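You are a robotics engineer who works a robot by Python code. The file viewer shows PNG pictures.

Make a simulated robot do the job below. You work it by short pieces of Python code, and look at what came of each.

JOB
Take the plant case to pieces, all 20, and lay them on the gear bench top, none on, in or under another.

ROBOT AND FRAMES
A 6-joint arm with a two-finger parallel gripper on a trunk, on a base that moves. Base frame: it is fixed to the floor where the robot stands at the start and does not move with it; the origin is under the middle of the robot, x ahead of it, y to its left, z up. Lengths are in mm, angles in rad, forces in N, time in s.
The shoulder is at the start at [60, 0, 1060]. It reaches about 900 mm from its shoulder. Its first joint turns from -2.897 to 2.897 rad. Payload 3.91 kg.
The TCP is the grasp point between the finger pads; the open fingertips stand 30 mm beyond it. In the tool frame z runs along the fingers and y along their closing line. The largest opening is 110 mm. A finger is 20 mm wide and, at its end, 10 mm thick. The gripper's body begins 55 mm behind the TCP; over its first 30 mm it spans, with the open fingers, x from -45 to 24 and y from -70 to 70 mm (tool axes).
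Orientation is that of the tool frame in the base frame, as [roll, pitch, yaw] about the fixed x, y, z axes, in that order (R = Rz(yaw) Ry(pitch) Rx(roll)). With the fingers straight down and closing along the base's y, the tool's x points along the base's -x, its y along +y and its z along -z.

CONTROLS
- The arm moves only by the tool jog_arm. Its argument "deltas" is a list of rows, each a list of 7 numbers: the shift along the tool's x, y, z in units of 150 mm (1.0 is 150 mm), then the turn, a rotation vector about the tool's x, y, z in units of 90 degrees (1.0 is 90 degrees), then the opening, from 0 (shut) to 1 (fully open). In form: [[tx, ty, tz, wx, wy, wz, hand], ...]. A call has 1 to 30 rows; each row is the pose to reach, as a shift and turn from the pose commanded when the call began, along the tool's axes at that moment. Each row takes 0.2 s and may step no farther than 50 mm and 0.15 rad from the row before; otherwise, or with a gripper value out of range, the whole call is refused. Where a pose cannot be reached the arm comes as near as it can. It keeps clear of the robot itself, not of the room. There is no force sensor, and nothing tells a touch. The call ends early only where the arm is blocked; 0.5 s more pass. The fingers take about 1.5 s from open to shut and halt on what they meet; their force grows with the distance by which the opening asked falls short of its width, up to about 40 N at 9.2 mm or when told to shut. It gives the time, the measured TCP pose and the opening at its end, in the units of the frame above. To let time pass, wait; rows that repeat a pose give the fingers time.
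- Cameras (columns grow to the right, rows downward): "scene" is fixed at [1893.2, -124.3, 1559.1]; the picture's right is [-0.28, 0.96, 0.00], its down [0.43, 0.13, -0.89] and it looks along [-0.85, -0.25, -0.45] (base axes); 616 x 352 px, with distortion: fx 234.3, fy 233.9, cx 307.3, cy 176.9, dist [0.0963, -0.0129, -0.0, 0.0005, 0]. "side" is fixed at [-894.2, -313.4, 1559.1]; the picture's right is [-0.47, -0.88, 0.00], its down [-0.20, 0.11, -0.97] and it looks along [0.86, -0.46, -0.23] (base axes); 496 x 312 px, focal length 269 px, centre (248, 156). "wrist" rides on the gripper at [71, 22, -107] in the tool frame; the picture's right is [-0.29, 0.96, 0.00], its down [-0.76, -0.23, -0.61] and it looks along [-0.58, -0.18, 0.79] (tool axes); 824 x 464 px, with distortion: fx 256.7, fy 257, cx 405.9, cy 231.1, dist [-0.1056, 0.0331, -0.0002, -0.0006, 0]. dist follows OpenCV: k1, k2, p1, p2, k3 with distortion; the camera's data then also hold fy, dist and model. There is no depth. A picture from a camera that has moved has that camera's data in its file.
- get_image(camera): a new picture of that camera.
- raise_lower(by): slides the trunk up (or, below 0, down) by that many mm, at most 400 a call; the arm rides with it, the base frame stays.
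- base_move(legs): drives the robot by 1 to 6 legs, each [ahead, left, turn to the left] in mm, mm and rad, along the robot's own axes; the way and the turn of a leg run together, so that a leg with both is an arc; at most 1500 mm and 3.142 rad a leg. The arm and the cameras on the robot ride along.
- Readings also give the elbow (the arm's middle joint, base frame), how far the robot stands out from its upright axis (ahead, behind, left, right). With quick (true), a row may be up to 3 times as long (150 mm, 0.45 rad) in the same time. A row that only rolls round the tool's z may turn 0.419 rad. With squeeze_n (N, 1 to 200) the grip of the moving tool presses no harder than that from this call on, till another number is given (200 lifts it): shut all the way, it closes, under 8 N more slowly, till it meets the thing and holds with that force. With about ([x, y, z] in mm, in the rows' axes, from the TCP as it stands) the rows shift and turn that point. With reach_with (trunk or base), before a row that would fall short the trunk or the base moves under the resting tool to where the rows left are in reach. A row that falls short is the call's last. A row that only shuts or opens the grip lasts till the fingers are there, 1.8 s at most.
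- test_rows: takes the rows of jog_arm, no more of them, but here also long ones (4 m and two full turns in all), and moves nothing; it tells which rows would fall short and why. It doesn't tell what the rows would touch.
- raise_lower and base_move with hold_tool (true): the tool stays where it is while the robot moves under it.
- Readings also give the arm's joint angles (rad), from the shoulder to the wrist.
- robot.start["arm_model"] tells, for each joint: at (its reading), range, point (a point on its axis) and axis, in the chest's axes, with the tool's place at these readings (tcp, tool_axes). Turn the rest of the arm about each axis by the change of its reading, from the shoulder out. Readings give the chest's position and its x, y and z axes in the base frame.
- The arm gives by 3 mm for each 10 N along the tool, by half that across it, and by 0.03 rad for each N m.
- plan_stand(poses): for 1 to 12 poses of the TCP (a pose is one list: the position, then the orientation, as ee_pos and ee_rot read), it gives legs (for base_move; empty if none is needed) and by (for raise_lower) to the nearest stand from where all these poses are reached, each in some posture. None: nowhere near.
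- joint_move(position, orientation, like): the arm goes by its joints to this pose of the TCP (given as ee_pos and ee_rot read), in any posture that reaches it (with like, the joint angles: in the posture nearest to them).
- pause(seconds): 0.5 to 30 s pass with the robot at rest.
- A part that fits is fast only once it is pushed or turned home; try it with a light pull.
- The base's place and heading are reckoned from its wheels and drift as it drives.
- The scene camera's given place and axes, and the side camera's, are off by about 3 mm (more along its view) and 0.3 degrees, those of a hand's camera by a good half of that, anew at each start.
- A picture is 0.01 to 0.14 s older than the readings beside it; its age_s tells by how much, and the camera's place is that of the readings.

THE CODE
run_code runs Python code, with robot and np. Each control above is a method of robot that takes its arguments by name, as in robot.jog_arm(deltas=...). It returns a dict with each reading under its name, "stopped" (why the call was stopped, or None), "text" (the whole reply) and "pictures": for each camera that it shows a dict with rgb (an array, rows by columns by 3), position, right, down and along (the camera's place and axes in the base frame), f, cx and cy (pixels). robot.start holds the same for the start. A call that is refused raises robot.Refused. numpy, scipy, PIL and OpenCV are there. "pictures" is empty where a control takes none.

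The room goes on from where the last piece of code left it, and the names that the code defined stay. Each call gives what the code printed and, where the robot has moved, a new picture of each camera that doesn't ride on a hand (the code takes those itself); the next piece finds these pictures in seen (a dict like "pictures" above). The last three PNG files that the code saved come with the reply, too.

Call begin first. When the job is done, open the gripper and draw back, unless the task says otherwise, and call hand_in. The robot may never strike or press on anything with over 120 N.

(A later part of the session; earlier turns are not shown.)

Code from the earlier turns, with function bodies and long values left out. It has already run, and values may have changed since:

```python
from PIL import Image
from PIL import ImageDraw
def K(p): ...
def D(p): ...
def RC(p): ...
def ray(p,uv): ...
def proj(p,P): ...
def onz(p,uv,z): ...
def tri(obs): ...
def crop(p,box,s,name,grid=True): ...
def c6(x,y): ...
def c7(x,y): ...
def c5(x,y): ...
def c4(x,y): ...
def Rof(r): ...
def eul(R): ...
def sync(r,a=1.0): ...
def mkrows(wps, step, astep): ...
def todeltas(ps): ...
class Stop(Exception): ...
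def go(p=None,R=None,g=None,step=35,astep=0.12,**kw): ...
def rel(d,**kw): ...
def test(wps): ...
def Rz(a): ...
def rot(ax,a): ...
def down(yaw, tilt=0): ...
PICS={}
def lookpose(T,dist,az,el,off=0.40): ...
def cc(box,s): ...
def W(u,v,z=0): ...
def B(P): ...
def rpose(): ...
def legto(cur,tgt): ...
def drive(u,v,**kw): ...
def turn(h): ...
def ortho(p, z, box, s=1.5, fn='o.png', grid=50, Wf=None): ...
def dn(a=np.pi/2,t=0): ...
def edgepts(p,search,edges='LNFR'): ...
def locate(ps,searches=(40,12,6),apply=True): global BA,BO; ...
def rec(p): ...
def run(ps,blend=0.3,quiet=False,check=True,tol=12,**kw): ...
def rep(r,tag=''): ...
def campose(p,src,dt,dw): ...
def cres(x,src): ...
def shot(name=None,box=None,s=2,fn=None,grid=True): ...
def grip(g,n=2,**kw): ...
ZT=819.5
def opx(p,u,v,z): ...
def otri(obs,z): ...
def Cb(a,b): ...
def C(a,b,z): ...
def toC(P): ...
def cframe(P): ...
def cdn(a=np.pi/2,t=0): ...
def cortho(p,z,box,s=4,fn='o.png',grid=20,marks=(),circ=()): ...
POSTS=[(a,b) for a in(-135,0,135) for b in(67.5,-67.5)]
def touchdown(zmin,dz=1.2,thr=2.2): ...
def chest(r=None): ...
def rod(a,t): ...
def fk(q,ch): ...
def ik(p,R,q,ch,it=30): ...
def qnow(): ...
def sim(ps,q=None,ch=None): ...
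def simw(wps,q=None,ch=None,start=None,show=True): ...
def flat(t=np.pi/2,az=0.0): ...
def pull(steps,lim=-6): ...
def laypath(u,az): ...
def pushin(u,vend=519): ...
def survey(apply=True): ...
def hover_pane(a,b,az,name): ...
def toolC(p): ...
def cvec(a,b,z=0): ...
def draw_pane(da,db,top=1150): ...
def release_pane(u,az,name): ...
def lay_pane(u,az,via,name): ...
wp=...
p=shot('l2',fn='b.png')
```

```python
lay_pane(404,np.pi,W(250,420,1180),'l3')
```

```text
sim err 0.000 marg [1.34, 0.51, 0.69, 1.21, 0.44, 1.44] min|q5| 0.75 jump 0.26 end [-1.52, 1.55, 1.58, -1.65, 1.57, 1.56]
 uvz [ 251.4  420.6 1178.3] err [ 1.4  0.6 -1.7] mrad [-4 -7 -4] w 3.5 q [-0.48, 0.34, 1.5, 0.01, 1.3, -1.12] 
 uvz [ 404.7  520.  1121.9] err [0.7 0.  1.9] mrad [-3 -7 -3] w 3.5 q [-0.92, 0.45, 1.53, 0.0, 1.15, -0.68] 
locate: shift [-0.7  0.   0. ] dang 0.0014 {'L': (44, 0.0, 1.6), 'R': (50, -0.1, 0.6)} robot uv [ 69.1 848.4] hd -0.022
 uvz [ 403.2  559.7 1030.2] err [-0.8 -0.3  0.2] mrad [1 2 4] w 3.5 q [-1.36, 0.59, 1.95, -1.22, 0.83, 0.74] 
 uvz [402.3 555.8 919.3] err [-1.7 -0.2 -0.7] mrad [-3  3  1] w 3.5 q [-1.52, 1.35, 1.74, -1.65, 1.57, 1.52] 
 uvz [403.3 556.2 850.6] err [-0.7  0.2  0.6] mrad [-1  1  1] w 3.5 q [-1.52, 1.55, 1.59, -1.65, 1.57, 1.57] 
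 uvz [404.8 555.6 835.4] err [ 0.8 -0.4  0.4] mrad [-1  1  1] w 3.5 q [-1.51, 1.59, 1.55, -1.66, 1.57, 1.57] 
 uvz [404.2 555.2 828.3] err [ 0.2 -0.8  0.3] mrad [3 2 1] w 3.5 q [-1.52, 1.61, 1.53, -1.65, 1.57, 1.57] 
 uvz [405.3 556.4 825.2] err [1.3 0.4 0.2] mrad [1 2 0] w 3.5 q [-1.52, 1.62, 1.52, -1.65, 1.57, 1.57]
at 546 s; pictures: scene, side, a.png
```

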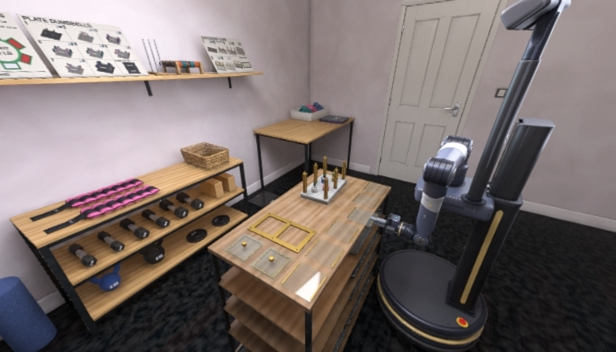

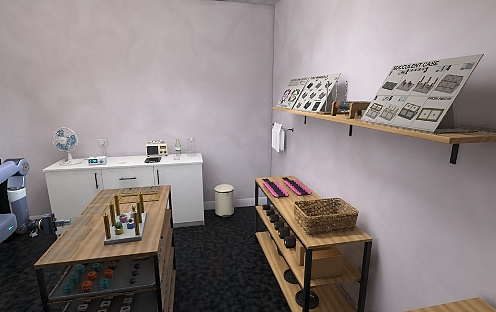

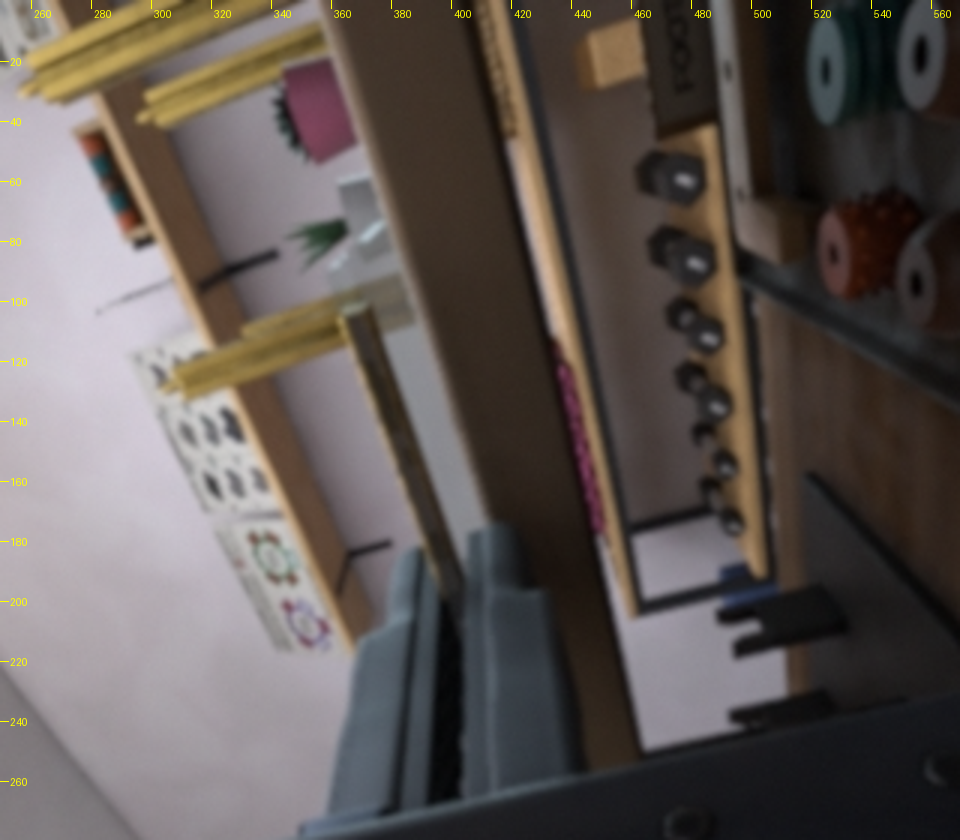

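```python
release_pane(404,np.pi,'l4')
```

```text
uvz [404.4 555.5 821.2] err [ 0.4 -0.5 -0.5] mrad [-3 -3  1] w 3.5 q [-1.52, 1.63, 1.52, -1.65, 1.57, 1.57] 
 uvz [402.8 590.2 821.3] err [-1.2  0.2 -0.4] mrad [ 0  1 -1] w 33.3 q [-1.62, 1.63, 1.52, -1.55, 1.57, 1.58] 
 uvz [405.2 544.9 980.8] err [ 1.2 -0.1  0.8] mrad [ 3 -7  4] w 60.2 q [-0.96, 0.68, 1.71, 0.01, 0.75, -0.64]
at 555 s; pictures: scene, side, a.png
```

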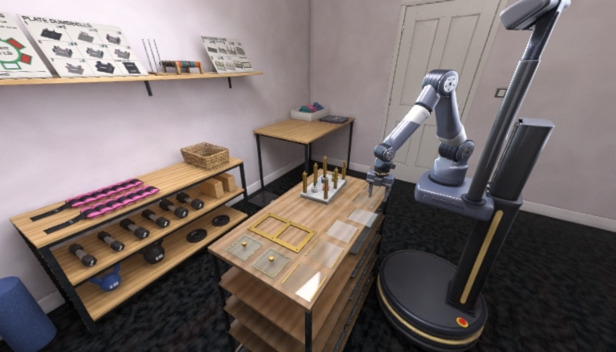

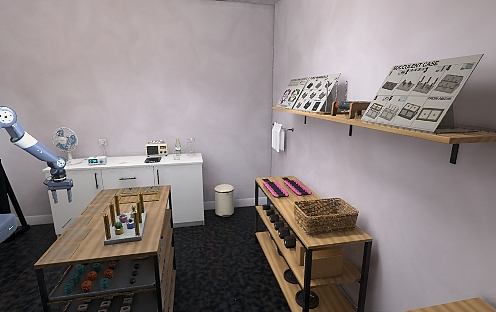

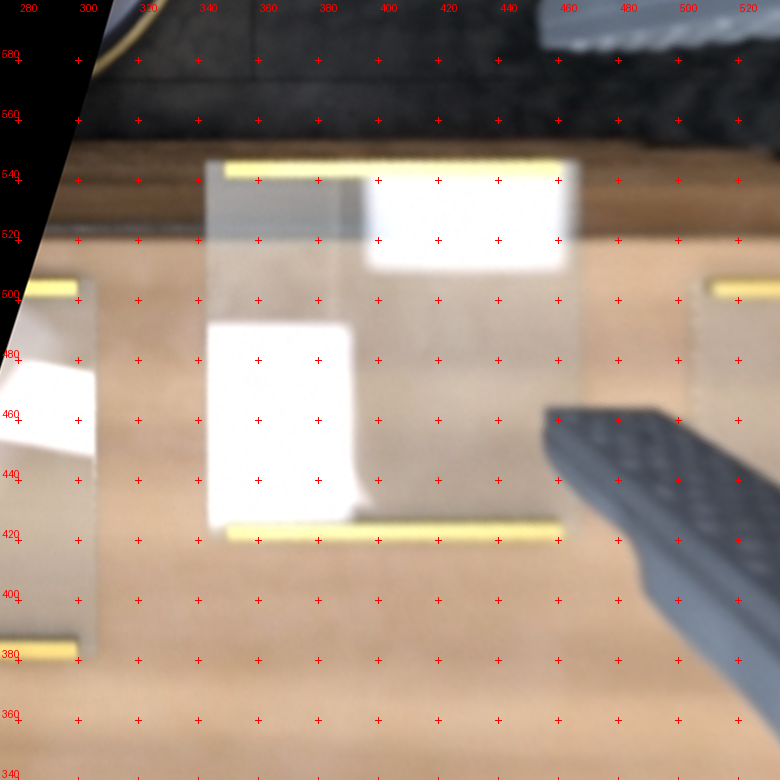

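```python
pushin(404,518.5)
go(W(300,470,1150)); go(W(70,440,1200),dn(np.pi/2+0.25,0.1))
drive(520,846); survey()
go(W(480,400,1330),dn(np.pi/2+0.29,0.15)); p=shot('m0'); locate(p,(8,),apply=False)
ortho(p,ZT+3,(-30,1000,-30,550),1.6,'a.png');
```

```text
uvz [403.9 568.8 899.6] err [-0.1 -1.2 -0.4] mrad [3 3 0] w 60.2 q [-1.02, 0.85, 1.76, 0.0, 0.53, 0.99] 
 uvz [403.5 570.  865.3] err [-0.5  0.   0.3] mrad [2 2 1] w 60.2 q [-1.02, 0.95, 1.74, 0.0, 0.46, 0.98] 
 uvz [404.9 571.  854.2] err [ 0.9  1.  -0.8] mrad [1 1 1] w 60.2 q [-1.02, 0.97, 1.73, 0.0, 0.44, 0.99] 
 uvz [403.3 564.2 851.5] err [-0.7  0.2  0.5] mrad [1 1 1] w 60.2 q [-1.0, 0.99, 1.72, 0.0, 0.44, 0.97] 
 uvz [404.1 539.9 851.8] err [ 0.1 -0.1  0.8] mrad [1 1 0] w 60.2 q [-0.96, 1.0, 1.67, 0.0, 0.47, 0.92] 
 uvz [402.1 517.7 850.6] err [-1.9 -0.8 -0.4] mrad [1 1 0] w 60.2 q [-0.91, 1.02, 1.62, 0.0, 0.51, 0.88] 
 uvz [402.2 524.5 959.7] err [-1.8  0.  -0.3] mrad [1 0 0] w 109.9 q [-0.92, 0.74, 1.67, 0.0, 0.73, 0.9] 
 uvz [ 300.1  470.4 1151.2] err [0.1 0.4 1.2] mrad [0 0 0] w 109.9 q [-0.65, 0.33, 1.61, 0.0, 1.21, 0.62] 
 uvz [  67.2  441.9 1199.6] err [-2.8  1.9 -0.4] mrad [ -1 -10  -3] w 109.9 q [-0.03, 0.21, 1.6, -0.01, 1.43, -0.24] 
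base [1086.3, 274.5, -1.784] uv [521.3 847.3] None
 uvz [ 521.3  441.6 1200.4] err [0.  1.6 0.4] mrad [-2 -6  4] w 109.9 q [-0.03, 0.21, 1.6, -0.02, 1.44, -0.24] 
locate: shift [3.  3.5 0. ] dang 0.0062 {'L': (93, 0.0, 0.2), 'N': (42, -0.0, 0.9), 'F': (28, 0.2, 0.4)} robot uv [520.2 843.5] hd -0.028
 uvz [ 481.3  401.3 1330.5] err [1.3 1.3 0.5] mrad [-4  2  1] w 109.9 q [0.05, 0.29, 1.11, -0.06, 1.88, -0.38] 
locate: shift [-1.3  0.   0. ] dang -0.0013 {'L': (81, 0.2, 0.2), 'N': (42, 0.2, 0.6), 'F': (29, 0.0, 0.3), 'R': (16, -1.7, 0.5)} robot uv [521.1 843.5] hd -0.026
at 575 s; pictures: scene, side, a.png
```

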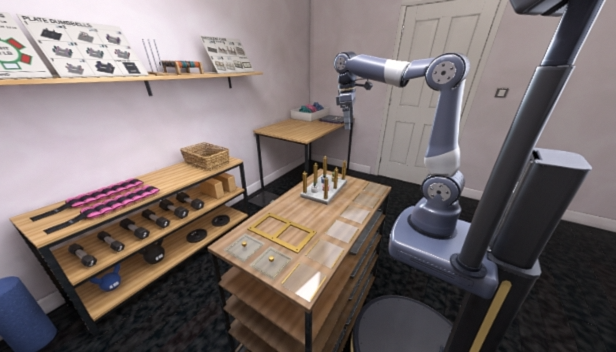

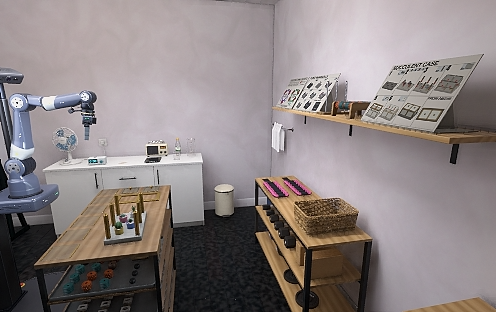

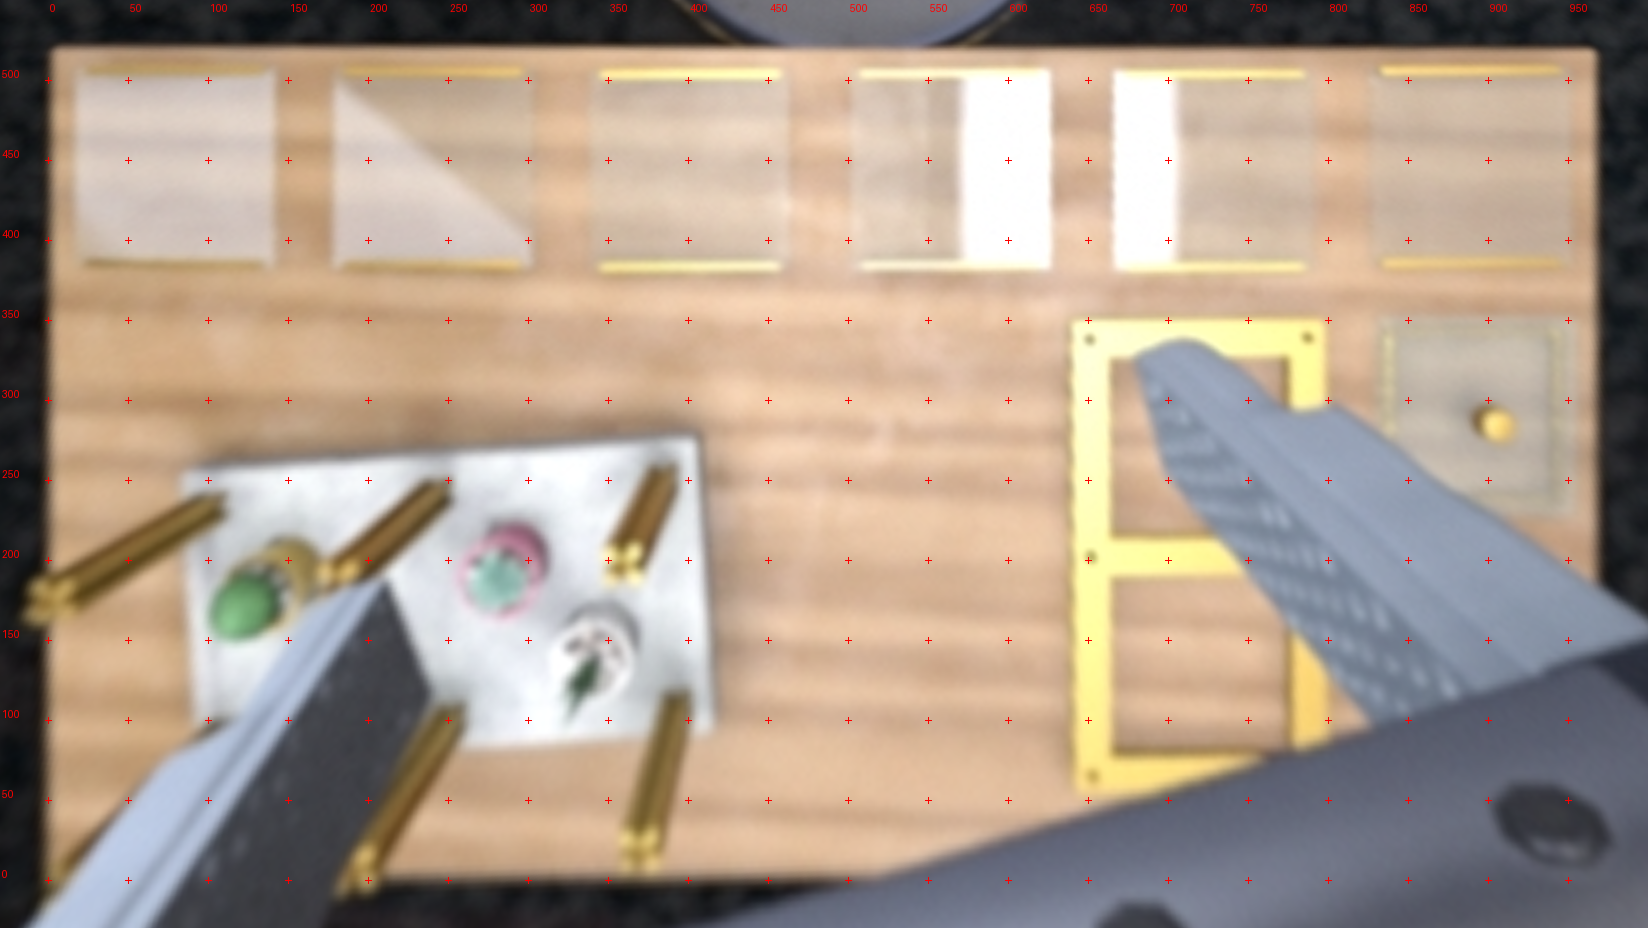

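```python
go(C(67.5,20,1060),cdn(),g=1.0); p=shot('m1'); cortho(p,973.5,(-160,160,-90,90),5,'a.png',marks=POSTS)
S2=np.sqrt(.5)
RG_=lambda: cdn(0,-np.pi/4)
RP_=lambda: dn(np.pi,np.pi/4)
def tcp(tip,R): return np.array(tip)-30*R[:,2]
def rollpath(p0,p1):
    Ra,Rb=RG_(),RP_()
    out=[]
    for sgn in(1,-1):
        Rm=Ra@rot([0,0,1],sgn*np.pi/2); out.append([((p0+p1)/2,Rm),(p1,Rb)])
    return out
g=tcp(C(135,67.5,930),RG_())
for sg in rollpath(W(480,300,1100),W(560,280,1080)):
    simw([(g+[0,0,100],RG_()),(g,RG_()),(g+[0,0,80],RG_()),(W(480,300,1100),RG_())]+sg+[(tcp(W(555,170,828),RP_()),RP_())])
```

```text
uvz [ 325.2  209.3 1059.1] err [-1.4 -0.4 -0.9] mrad [0 2 1] w 109.9 q [0.3, 0.98, 0.83, -0.0, 1.33, -0.39] 
sim err 0.000 marg [2.48, 0.5, 0.47, 1.9, 0.56, -2.34] min|q5| 0.86 jump 0.19 end [-0.34, 1.56, 0.51, -0.75, 1.42, 5.28]
sim err 0.000 marg [2.48, 0.5, 0.47, 1.9, 0.56, 0.8] min|q5| 0.86 jump 0.19 end [-0.34, 1.56, 0.51, -0.75, 1.42, -1.0]
at 578 s; pictures: scene, side, a.png
```

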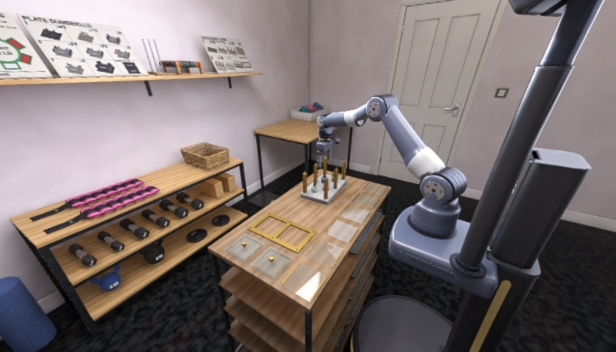

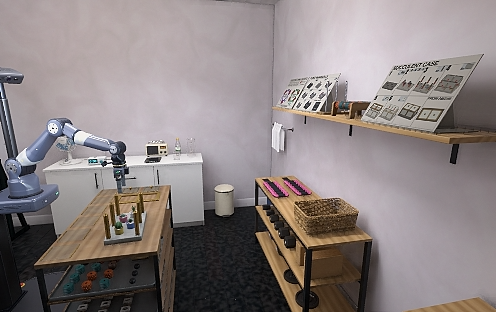

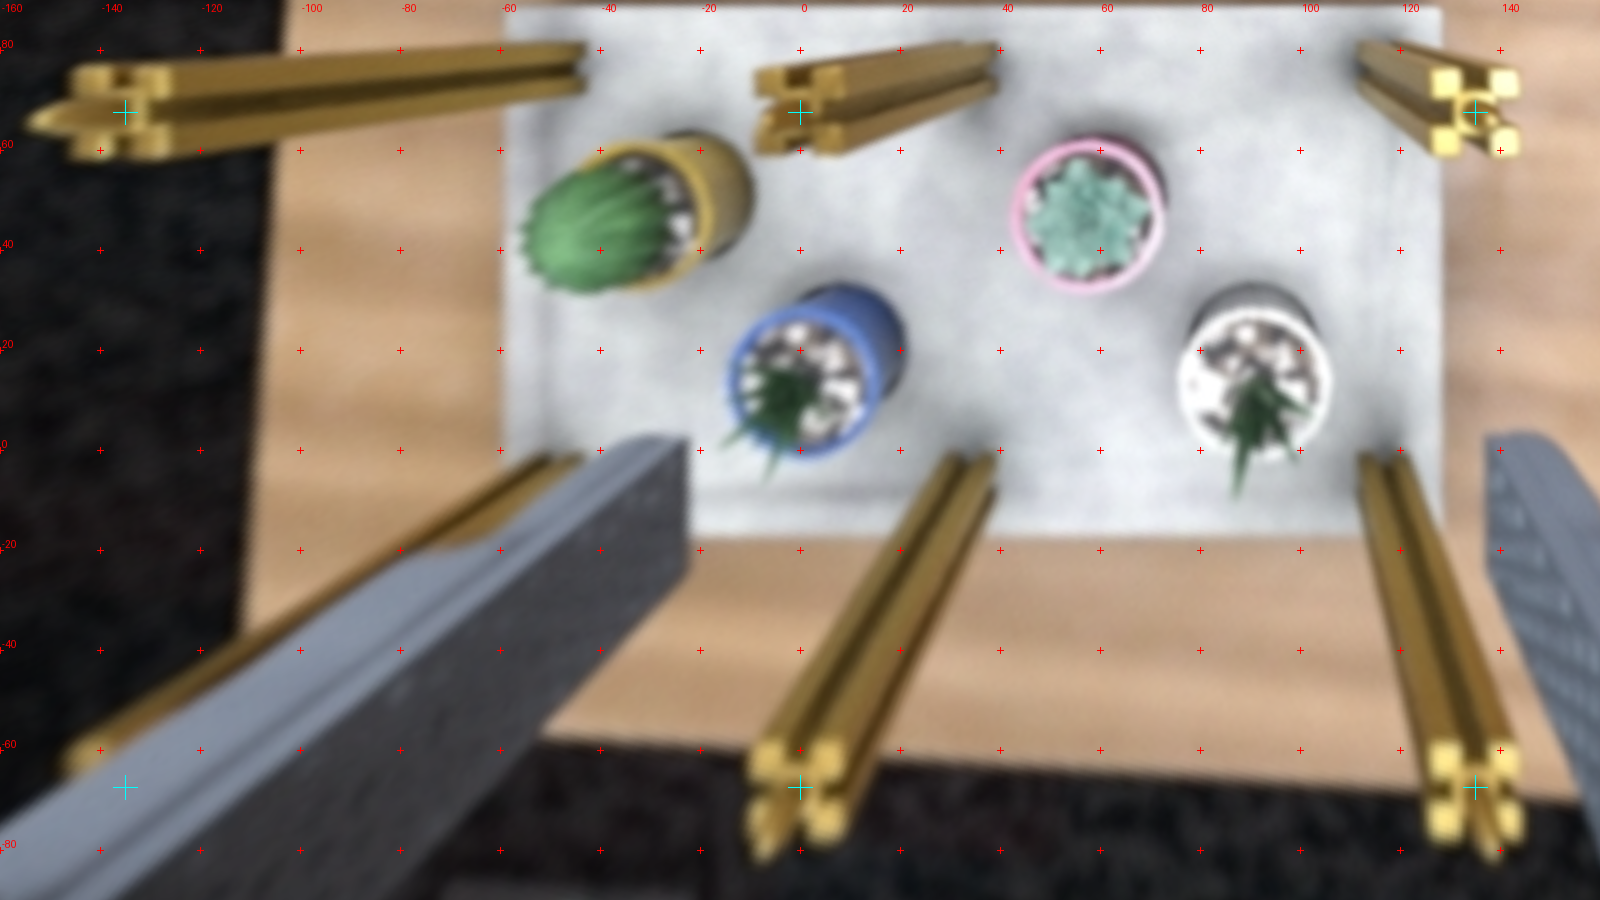

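```python
def hover_post(a,b,name,zt=930):
    R=RG_(); g=tcp(C(a-0.5,b,zt),R)
    wp=[(g+cvec(45,0,130),R),(g+cvec(35,0,35),R),(g,R)]
    s=simw(wp); assert s['marg'].min()>0.1 and s['q5']>0.25 and s['err']<1e-3
    go(*wp[0],g=0.4); go(*wp[1]); go(*wp[2],step=12)
    p=shot(name)
    im=ortho(p,0,(b-50,b+50,835,1000),6,1,10,lambda P:cframe(np.c_[np.full(len(P),a+9.),P[:,0],P[:,1]]))
    d=ImageDraw.Draw(im); tb=toolC(p)[1]
    for x in(tb-9,tb+9): d.line([(x-b+50)*6,0,(x-b+50)*6,im.height],fill='cyan')
    im2=Image.fromarray(p['rgb']).crop((280,0,540,290)).rotate(180).resize((888,990),Image.BICUBIC)
    o=Image.new('RGB',(1488,990));o.paste(im,(0,0));o.paste(im2,(600,0));o.save('a.png'); print('tool',toolC(p))
hover_post(135,67.5,'n1')
```

```text
sim err 0.000 marg [2.58, 1.02, 0.89, 1.9, 0.75, 0.8] min|q5| 0.91 jump 0.19 end [-0.1, 1.04, 1.33, -0.96, 1.04, 2.21]
 uvz [ 456.6  264.8 1080.9] err [-0.  -0.7 -0.3] mrad [ 2  1 -3] w 44.0 q [-0.18, 0.8, 1.3, -0.83, 1.27, 2.02] 
 uvz [447.9 264.7 986.2] err [ 1.3 -0.2 -0. ] mrad [ 2  1 -3] w 44.0 q [-0.17, 0.97, 1.33, -0.9, 1.13, 2.17] 
 uvz [411.3 262.1 952. ] err [-0.4 -0.6  0.8] mrad [ 2  1 -1] w 44.0 q [-0.1, 1.04, 1.32, -0.96, 1.04, 2.2] 
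tool [155.2  66.5 951.6]
at 584 s; pictures: scene, side, a.png
```

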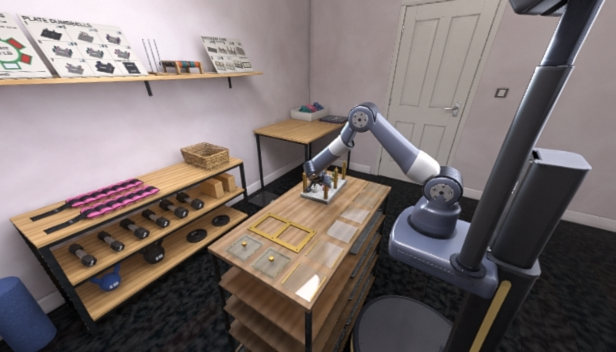

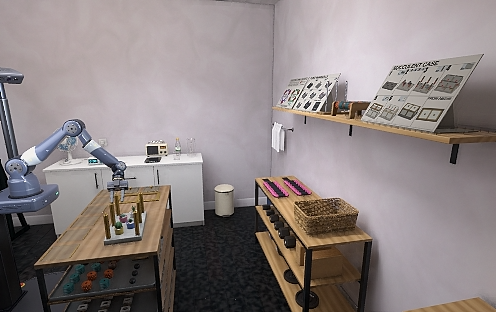

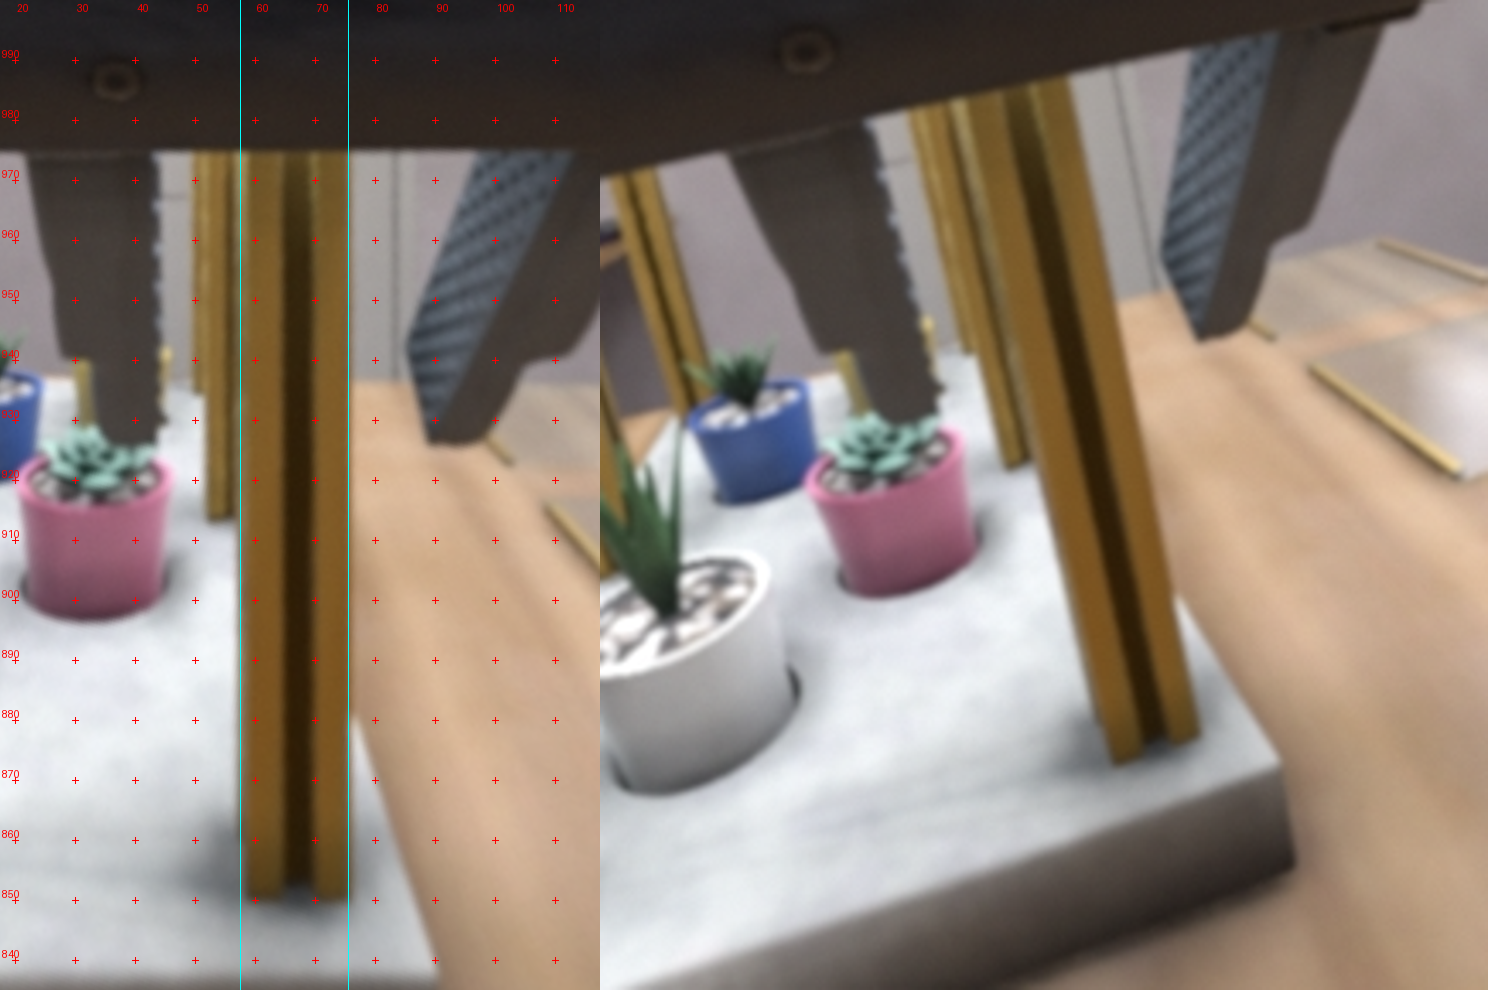

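```python
rel(cvec(0,0.6),blend=0,quiet=True); r=grip(0,3,squeeze_n=200,blend=0)
ok=pull([1.5,1.5,1.5,1.5,2,2],lim=-5.5)
p=shot('n2'); Image.fromarray(p['rgb']).crop((280,0,540,290)).rotate(180).resize((888,990),Image.BICUBIC).save('a.png')
```

```text
uvz [411.4 262.6 952.5] err [-0.1 -0.5  1.1] mrad [ 3 -1 -1] w 17.4 q [-0.1, 1.04, 1.33, -0.96, 1.04, 2.2] 
 uvz [411.4 262.6 952.5] err [-0.1 -0.5 -0.4] mrad [ 3 -1 -1] w 17.4 q [-0.1, 1.04, 1.33, -0.96, 1.04, 2.2] 
 uvz [411.1 264.5 955.6] err [-0.4  1.4  1.2] mrad [-8  0  4] w 17.4 q [-0.1, 1.03, 1.34, -0.96, 1.04, 2.21] 
 uvz [411.  264.1 955.7] err [-0.5  1.  -0.2] mrad [-7 -4  2] w 17.4 q [-0.1, 1.02, 1.34, -0.96, 1.04, 2.2] 
 uvz [411.3 264.1 957. ] err [-0.2  1.  -0.4] mrad [-5  1  1] w 17.4 q [-0.1, 1.02, 1.34, -0.96, 1.04, 2.2] 
 uvz [410.3 262.7 959.6] err [-1.2 -0.4  0.2] mrad [-3 -1  1] w 17.4 q [-0.1, 1.02, 1.34, -0.96, 1.04, 2.19] 
 uvz [409.9 263.5 961.5] err [-1.6  0.4  0.1] mrad [-4  0  2] w 17.4 q [-0.1, 1.02, 1.34, -0.96, 1.05, 2.2]
at 590 s; pictures: scene, side, a.png
```

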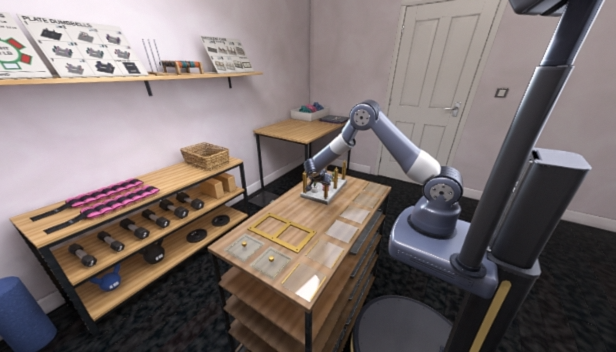

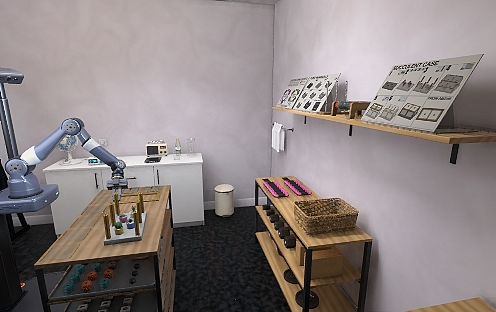

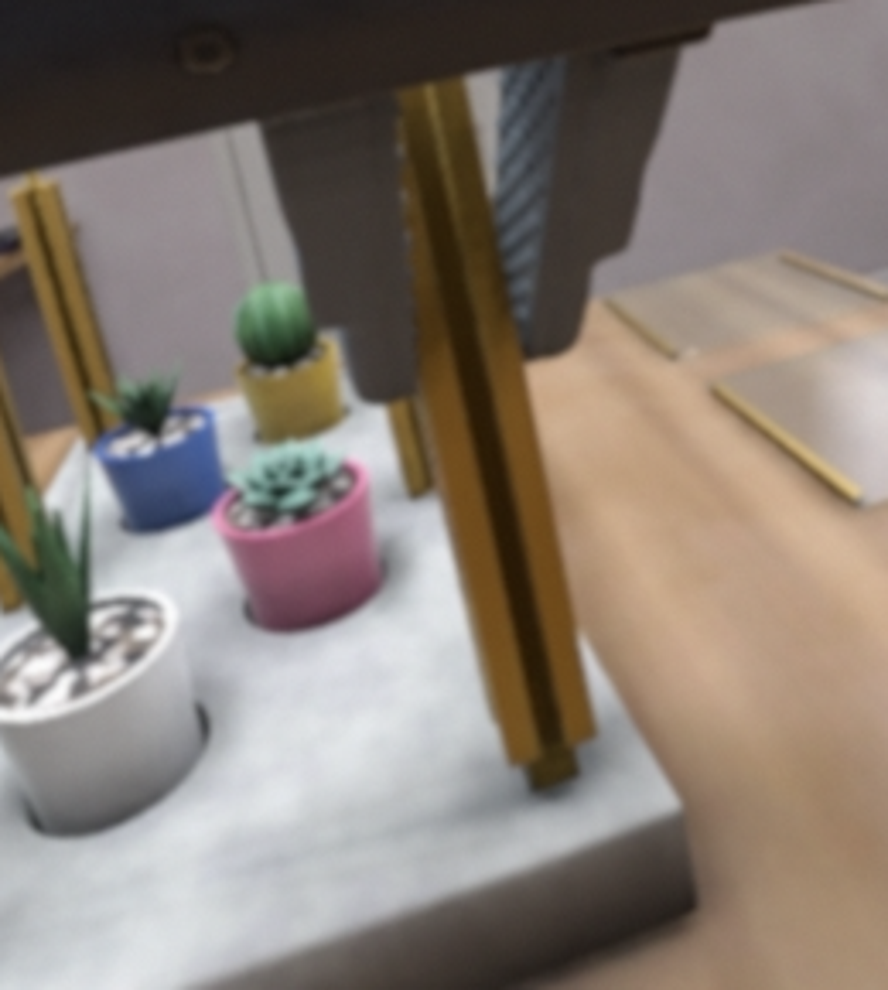

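```python
ok=pull([5,8,10,25],lim=-5.5)
p=shot('n3'); a,b=135,67.5
im=ortho(p,0,(b-50,b+50,860,1025),6,1,10,lambda P:cframe(np.c_[np.full(len(P),a+5.),P[:,0],P[:,1]])); im.save('a.png'); print(toolC(p))
```

```text
uvz [409.7 264.7 967. ] err [-1.9  1.6  0.6] mrad [-3 -1  3] w 17.4 q [-0.1, 1.0, 1.34, -0.95, 1.05, 2.18] 
 uvz [410.6 264.7 975.2] err [-0.9  1.6  0.8] mrad [-3 -1  3] w 17.4 q [-0.1, 0.99, 1.34, -0.94, 1.06, 2.17] 
 uvz [411.  263.2 984.2] err [-0.5  0.1 -0.2] mrad [ 0  0 -1] w 17.4 q [-0.1, 0.97, 1.34, -0.93, 1.08, 2.15] 
 uvz [ 409.5  264.3 1009.9] err [-2.   1.2  0.5] mrad [ 0  0 -1] w 17.4 q [-0.1, 0.92, 1.35, -0.91, 1.1, 2.1] 
[ 153.9   68.6 1010. ]
at 592 s; pictures: scene, side, a.png
```

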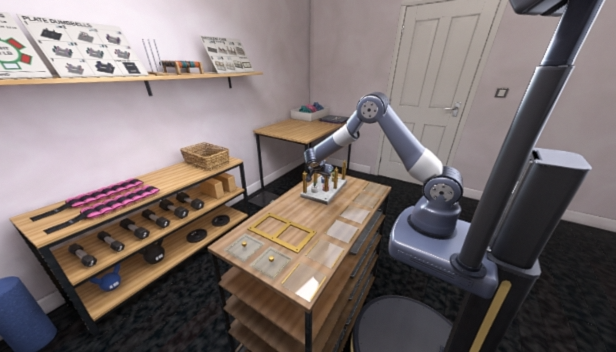

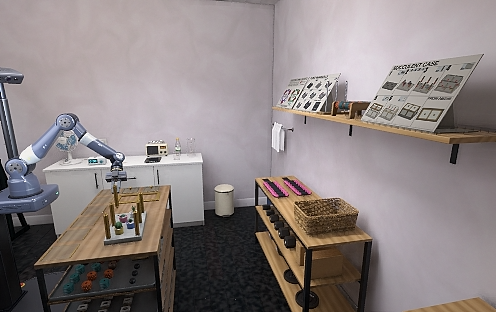

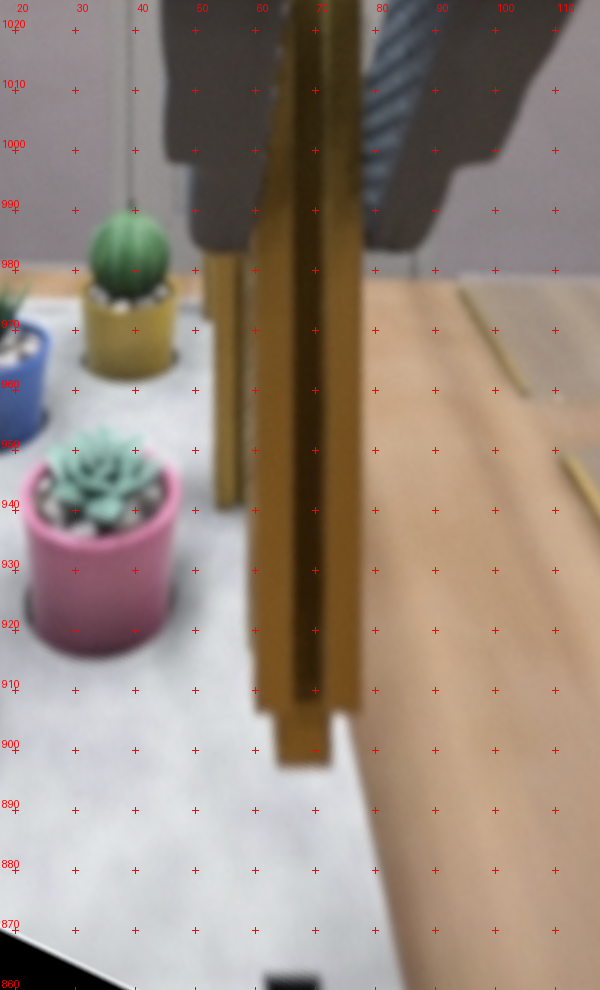

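```python
def lay_post(u,v,name,p0=None,p1=None):
    p0=W(520,290,1120) if p0 is None else p0; p1=W(570,280,1100) if p1 is None else p1
    R=RP_()
    wp=[(p0,RG_())]+rollpath(p0,p1)[1]+[(tcp(W(u,v,960),R),R),(tcp(W(u,v,850),R),R),(tcp(W(u,v,835),R),R)]
    s=simw(wp); assert s['marg'].min()>0.1 and s['q5']>0.25 and s['err']<1e-3
    for w in wp[:-2]: go(*w,step=30,astep=0.11,quiet=True)
    go(*wp[-2],step=20); go(*wp[-1],step=8)
    p=shot(name,box=(200,0,620,290),s=3,fn='a.png')
rel([0,0,60]); lay_post(555,170,'n4')
```

```text
uvz [ 410.7  263.1 1069.7] err [-0.8  0.   0.3] mrad [ 0 -2 -1] w 17.4 q [-0.1, 0.81, 1.33, -0.87, 1.18, 2.0] 
sim err 0.000 marg [2.47, 0.52, 0.49, 2.02, 0.49, 0.95] min|q5| 1.18 jump 0.14 end [-0.34, 1.54, 0.53, -0.75, 1.42, -1.0]
 uvz [576.3 171.6 871.7] err [0.1 1.6 0.5] mrad [ 0 -2 -1] w 17.4 q [-0.34, 1.5, 0.56, -0.74, 1.43, -1.01] 
 uvz [576.9 170.8 856.1] err [ 0.7  0.8 -0.1] mrad [ 0 -2 -1] w 17.4 q [-0.34, 1.54, 0.53, -0.74, 1.42, -1.0]
at 606 s; pictures: scene, side, a.png
```

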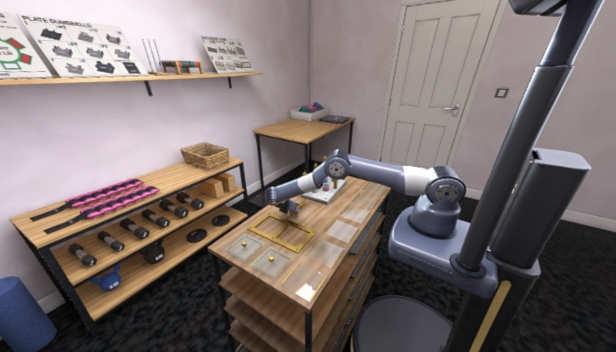

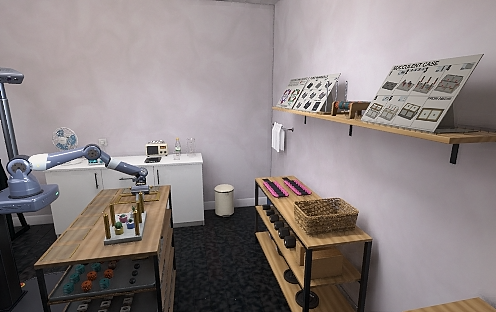

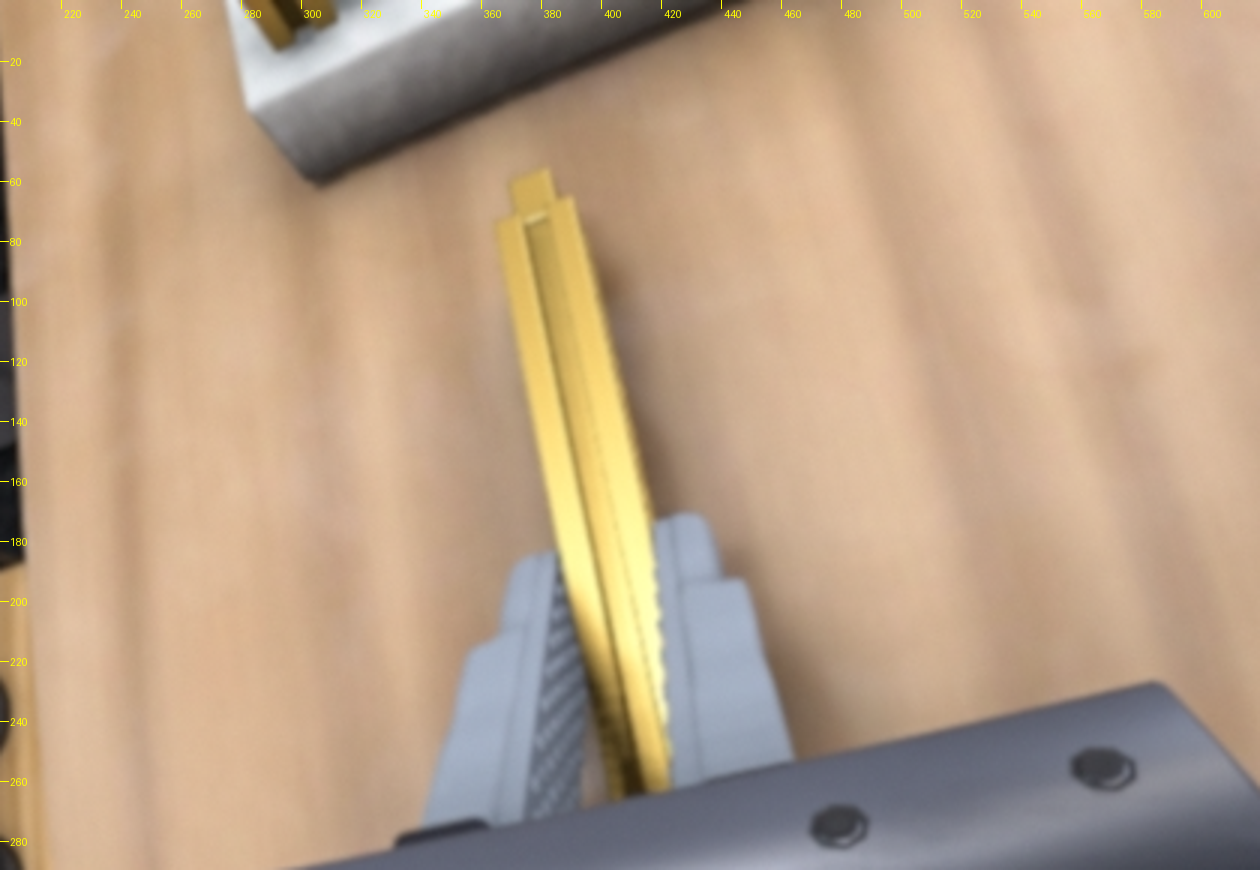

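```python
def release_post(name):
    if not touchdown(845): raise Stop('no touch')
    grip(0.22,2,quiet=True); grip(0.3,1,quiet=True); rel([0,0,30],step=10,quiet=True); rel([0,0,90],quiet=True)
    p=shot(name,box=(200,0,620,290),s=2,fn='b.png')
def unroll(p0=None,p1=None):
    p0=W(520,290,1120) if p0 is None else p0; p1=W(570,280,1100) if p1 is None else p1
    go(p1,RP_(),quiet=True); go((p0+p1)/2,RG_()@rot([0,0,1],-np.pi/2),astep=0.14,quiet=True); go(p0,RG_(),astep=0.14)
release_post('n5'); unroll(); hover_post(135,-67.5,'o1')
```

```text
touch [(855.0, -0.5), (853.8, 0.5), (852.6, 0.8), (851.4, 1.5), (850.2, 1.7), (849.0, 1.3), (847.8, 1.2), (846.6, 2.4)]
 uvz [ 520.5  290.2 1120.3] err [0.5 0.2 0.3] mrad [-2 -2  0] w 33.3 q [-0.32, 0.72, 1.32, -0.78, 1.39, 2.06] 
sim err 0.000 marg [2.58, 0.71, 0.56, 2.04, 0.52, 1.0] min|q5| 1.29 jump 0.20 end [-0.09, 1.35, 0.62, -0.83, 1.29, 1.87]
 uvz [ 465.1  130.  1081.3] err [-0.  -0.8  0.1] mrad [ 1 -1 -5] w 44.3 q [-0.16, 1.17, 0.58, -0.78, 1.5, 1.75] 
 uvz [454.7 129.3 986. ] err [-0.4 -0.8 -0.2] mrad [-1  0 -5] w 44.3 q [-0.15, 1.3, 0.62, -0.8, 1.36, 1.86] 
 uvz [420.4 127.9 950.5] err [ 0.2 -0.1 -0.7] mrad [-1 -2 -2] w 44.3 q [-0.09, 1.35, 0.62, -0.82, 1.29, 1.87] 
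tool [156.6 -68.4 950.8]
at 624 s; pictures: scene, side, b.png, a.png
```

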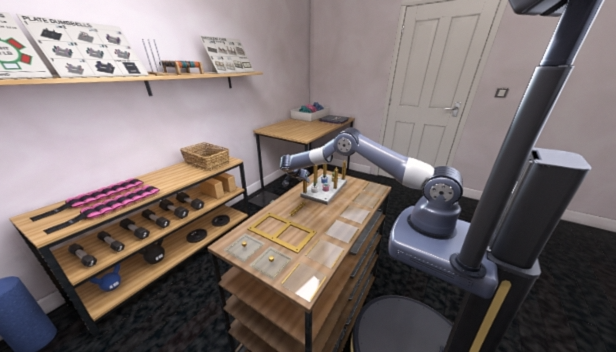

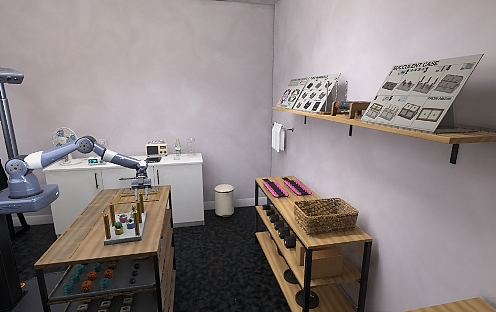

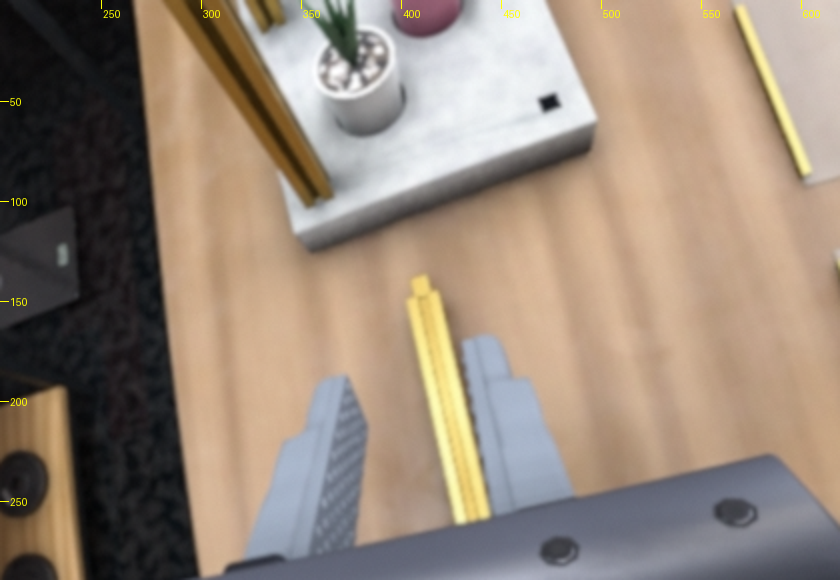

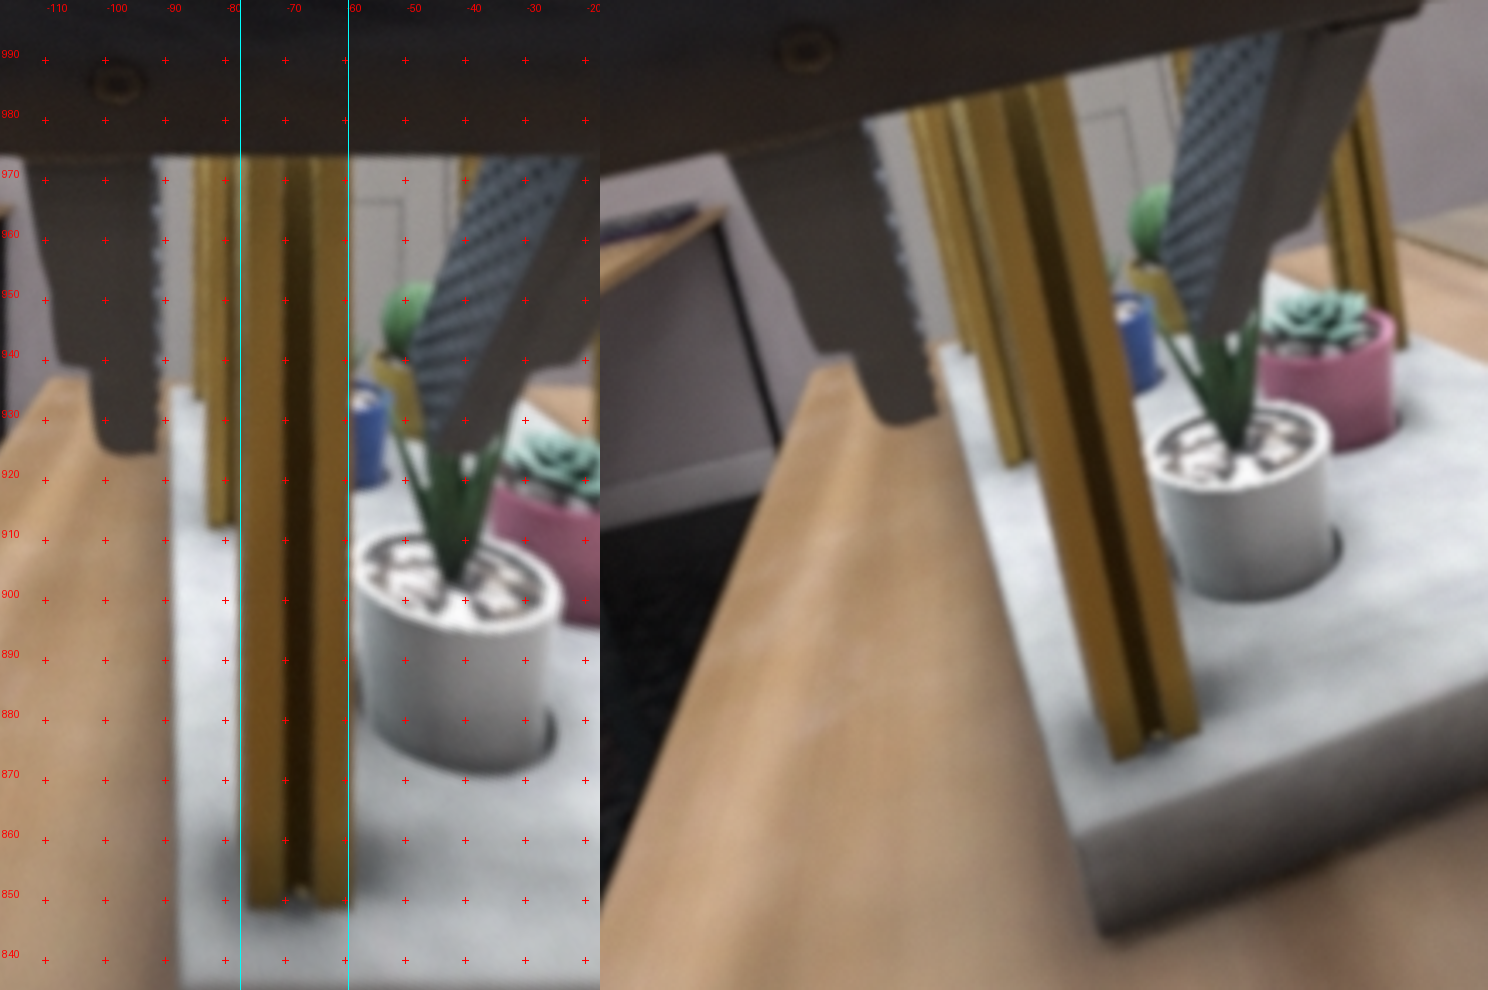

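```python
def draw_post(db,name):
    rel(cvec(0,db),blend=0,quiet=True); r=grip(0,3,squeeze_n=200,blend=0)
    assert 15<r['width']<20
    assert pull([2,3,5,10,30],lim=-5.5)
    p=shot(name); Image.fromarray(p['rgb']).crop((280,0,540,290)).rotate(180).resize((520,580),Image.BICUBIC).save('c.png')
draw_post(0.7,'o2'); rel([0,0,70]); lay_post(555,225,'o3')
```

```text
uvz [419.7 127.7 951.9] err [-0.5 -0.9  0.9] mrad [-1 -1  0] w 17.3 q [-0.09, 1.35, 0.62, -0.83, 1.29, 1.87] 
 uvz [419.7 127.8 951.9] err [-0.5 -0.8 -1.1] mrad [-1 -2  0] w 17.3 q [-0.09, 1.35, 0.62, -0.83, 1.29, 1.87] 
 uvz [419.6 127.8 951.9] err [-0.6 -0.8 -4.1] mrad [-1 -2  0] w 17.3 q [-0.09, 1.35, 0.63, -0.83, 1.29, 1.87] 
 uvz [420.3 127.6 960.7] err [ 0.  -1.  -0.3] mrad [ 0 -2 -2] w 17.3 q [-0.09, 1.34, 0.63, -0.82, 1.3, 1.86] 
 uvz [419.6 128.1 971.7] err [-0.7 -0.5  0.7] mrad [-1  1  2] w 17.3 q [-0.1, 1.32, 0.63, -0.82, 1.31, 1.85] 
 uvz [ 419.4  128.6 1001.8] err [-0.9 -0.   0.8] mrad [ 2 -2 -2] w 17.3 q [-0.09, 1.27, 0.64, -0.81, 1.34, 1.82] 
 uvz [ 419.5  127.9 1071.4] err [-0.8 -0.7  0.4] mrad [ 3 -1 -2] w 17.3 q [-0.09, 1.17, 0.61, -0.79, 1.42, 1.72] 
sim err 0.000 marg [2.46, 0.66, 0.74, 2.06, 0.51, 0.95] min|q5| 1.30 jump 0.17 end [-0.37, 1.4, 0.87, -0.76, 1.3, -0.85]
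 uvz [574.7 224.4 871.8] err [-1.5 -0.6  0.6] mrad [-3  3  2] w 17.3 q [-0.37, 1.36, 0.89, -0.76, 1.31, -0.85] 
 uvz [575.8 224.8 856.7] err [-0.4 -0.2  0.5] mrad [-3  3  2] w 17.3 q [-0.37, 1.4, 0.87, -0.76, 1.3, -0.84]
at 644 s; pictures: scene, side, c.png, a.png
```

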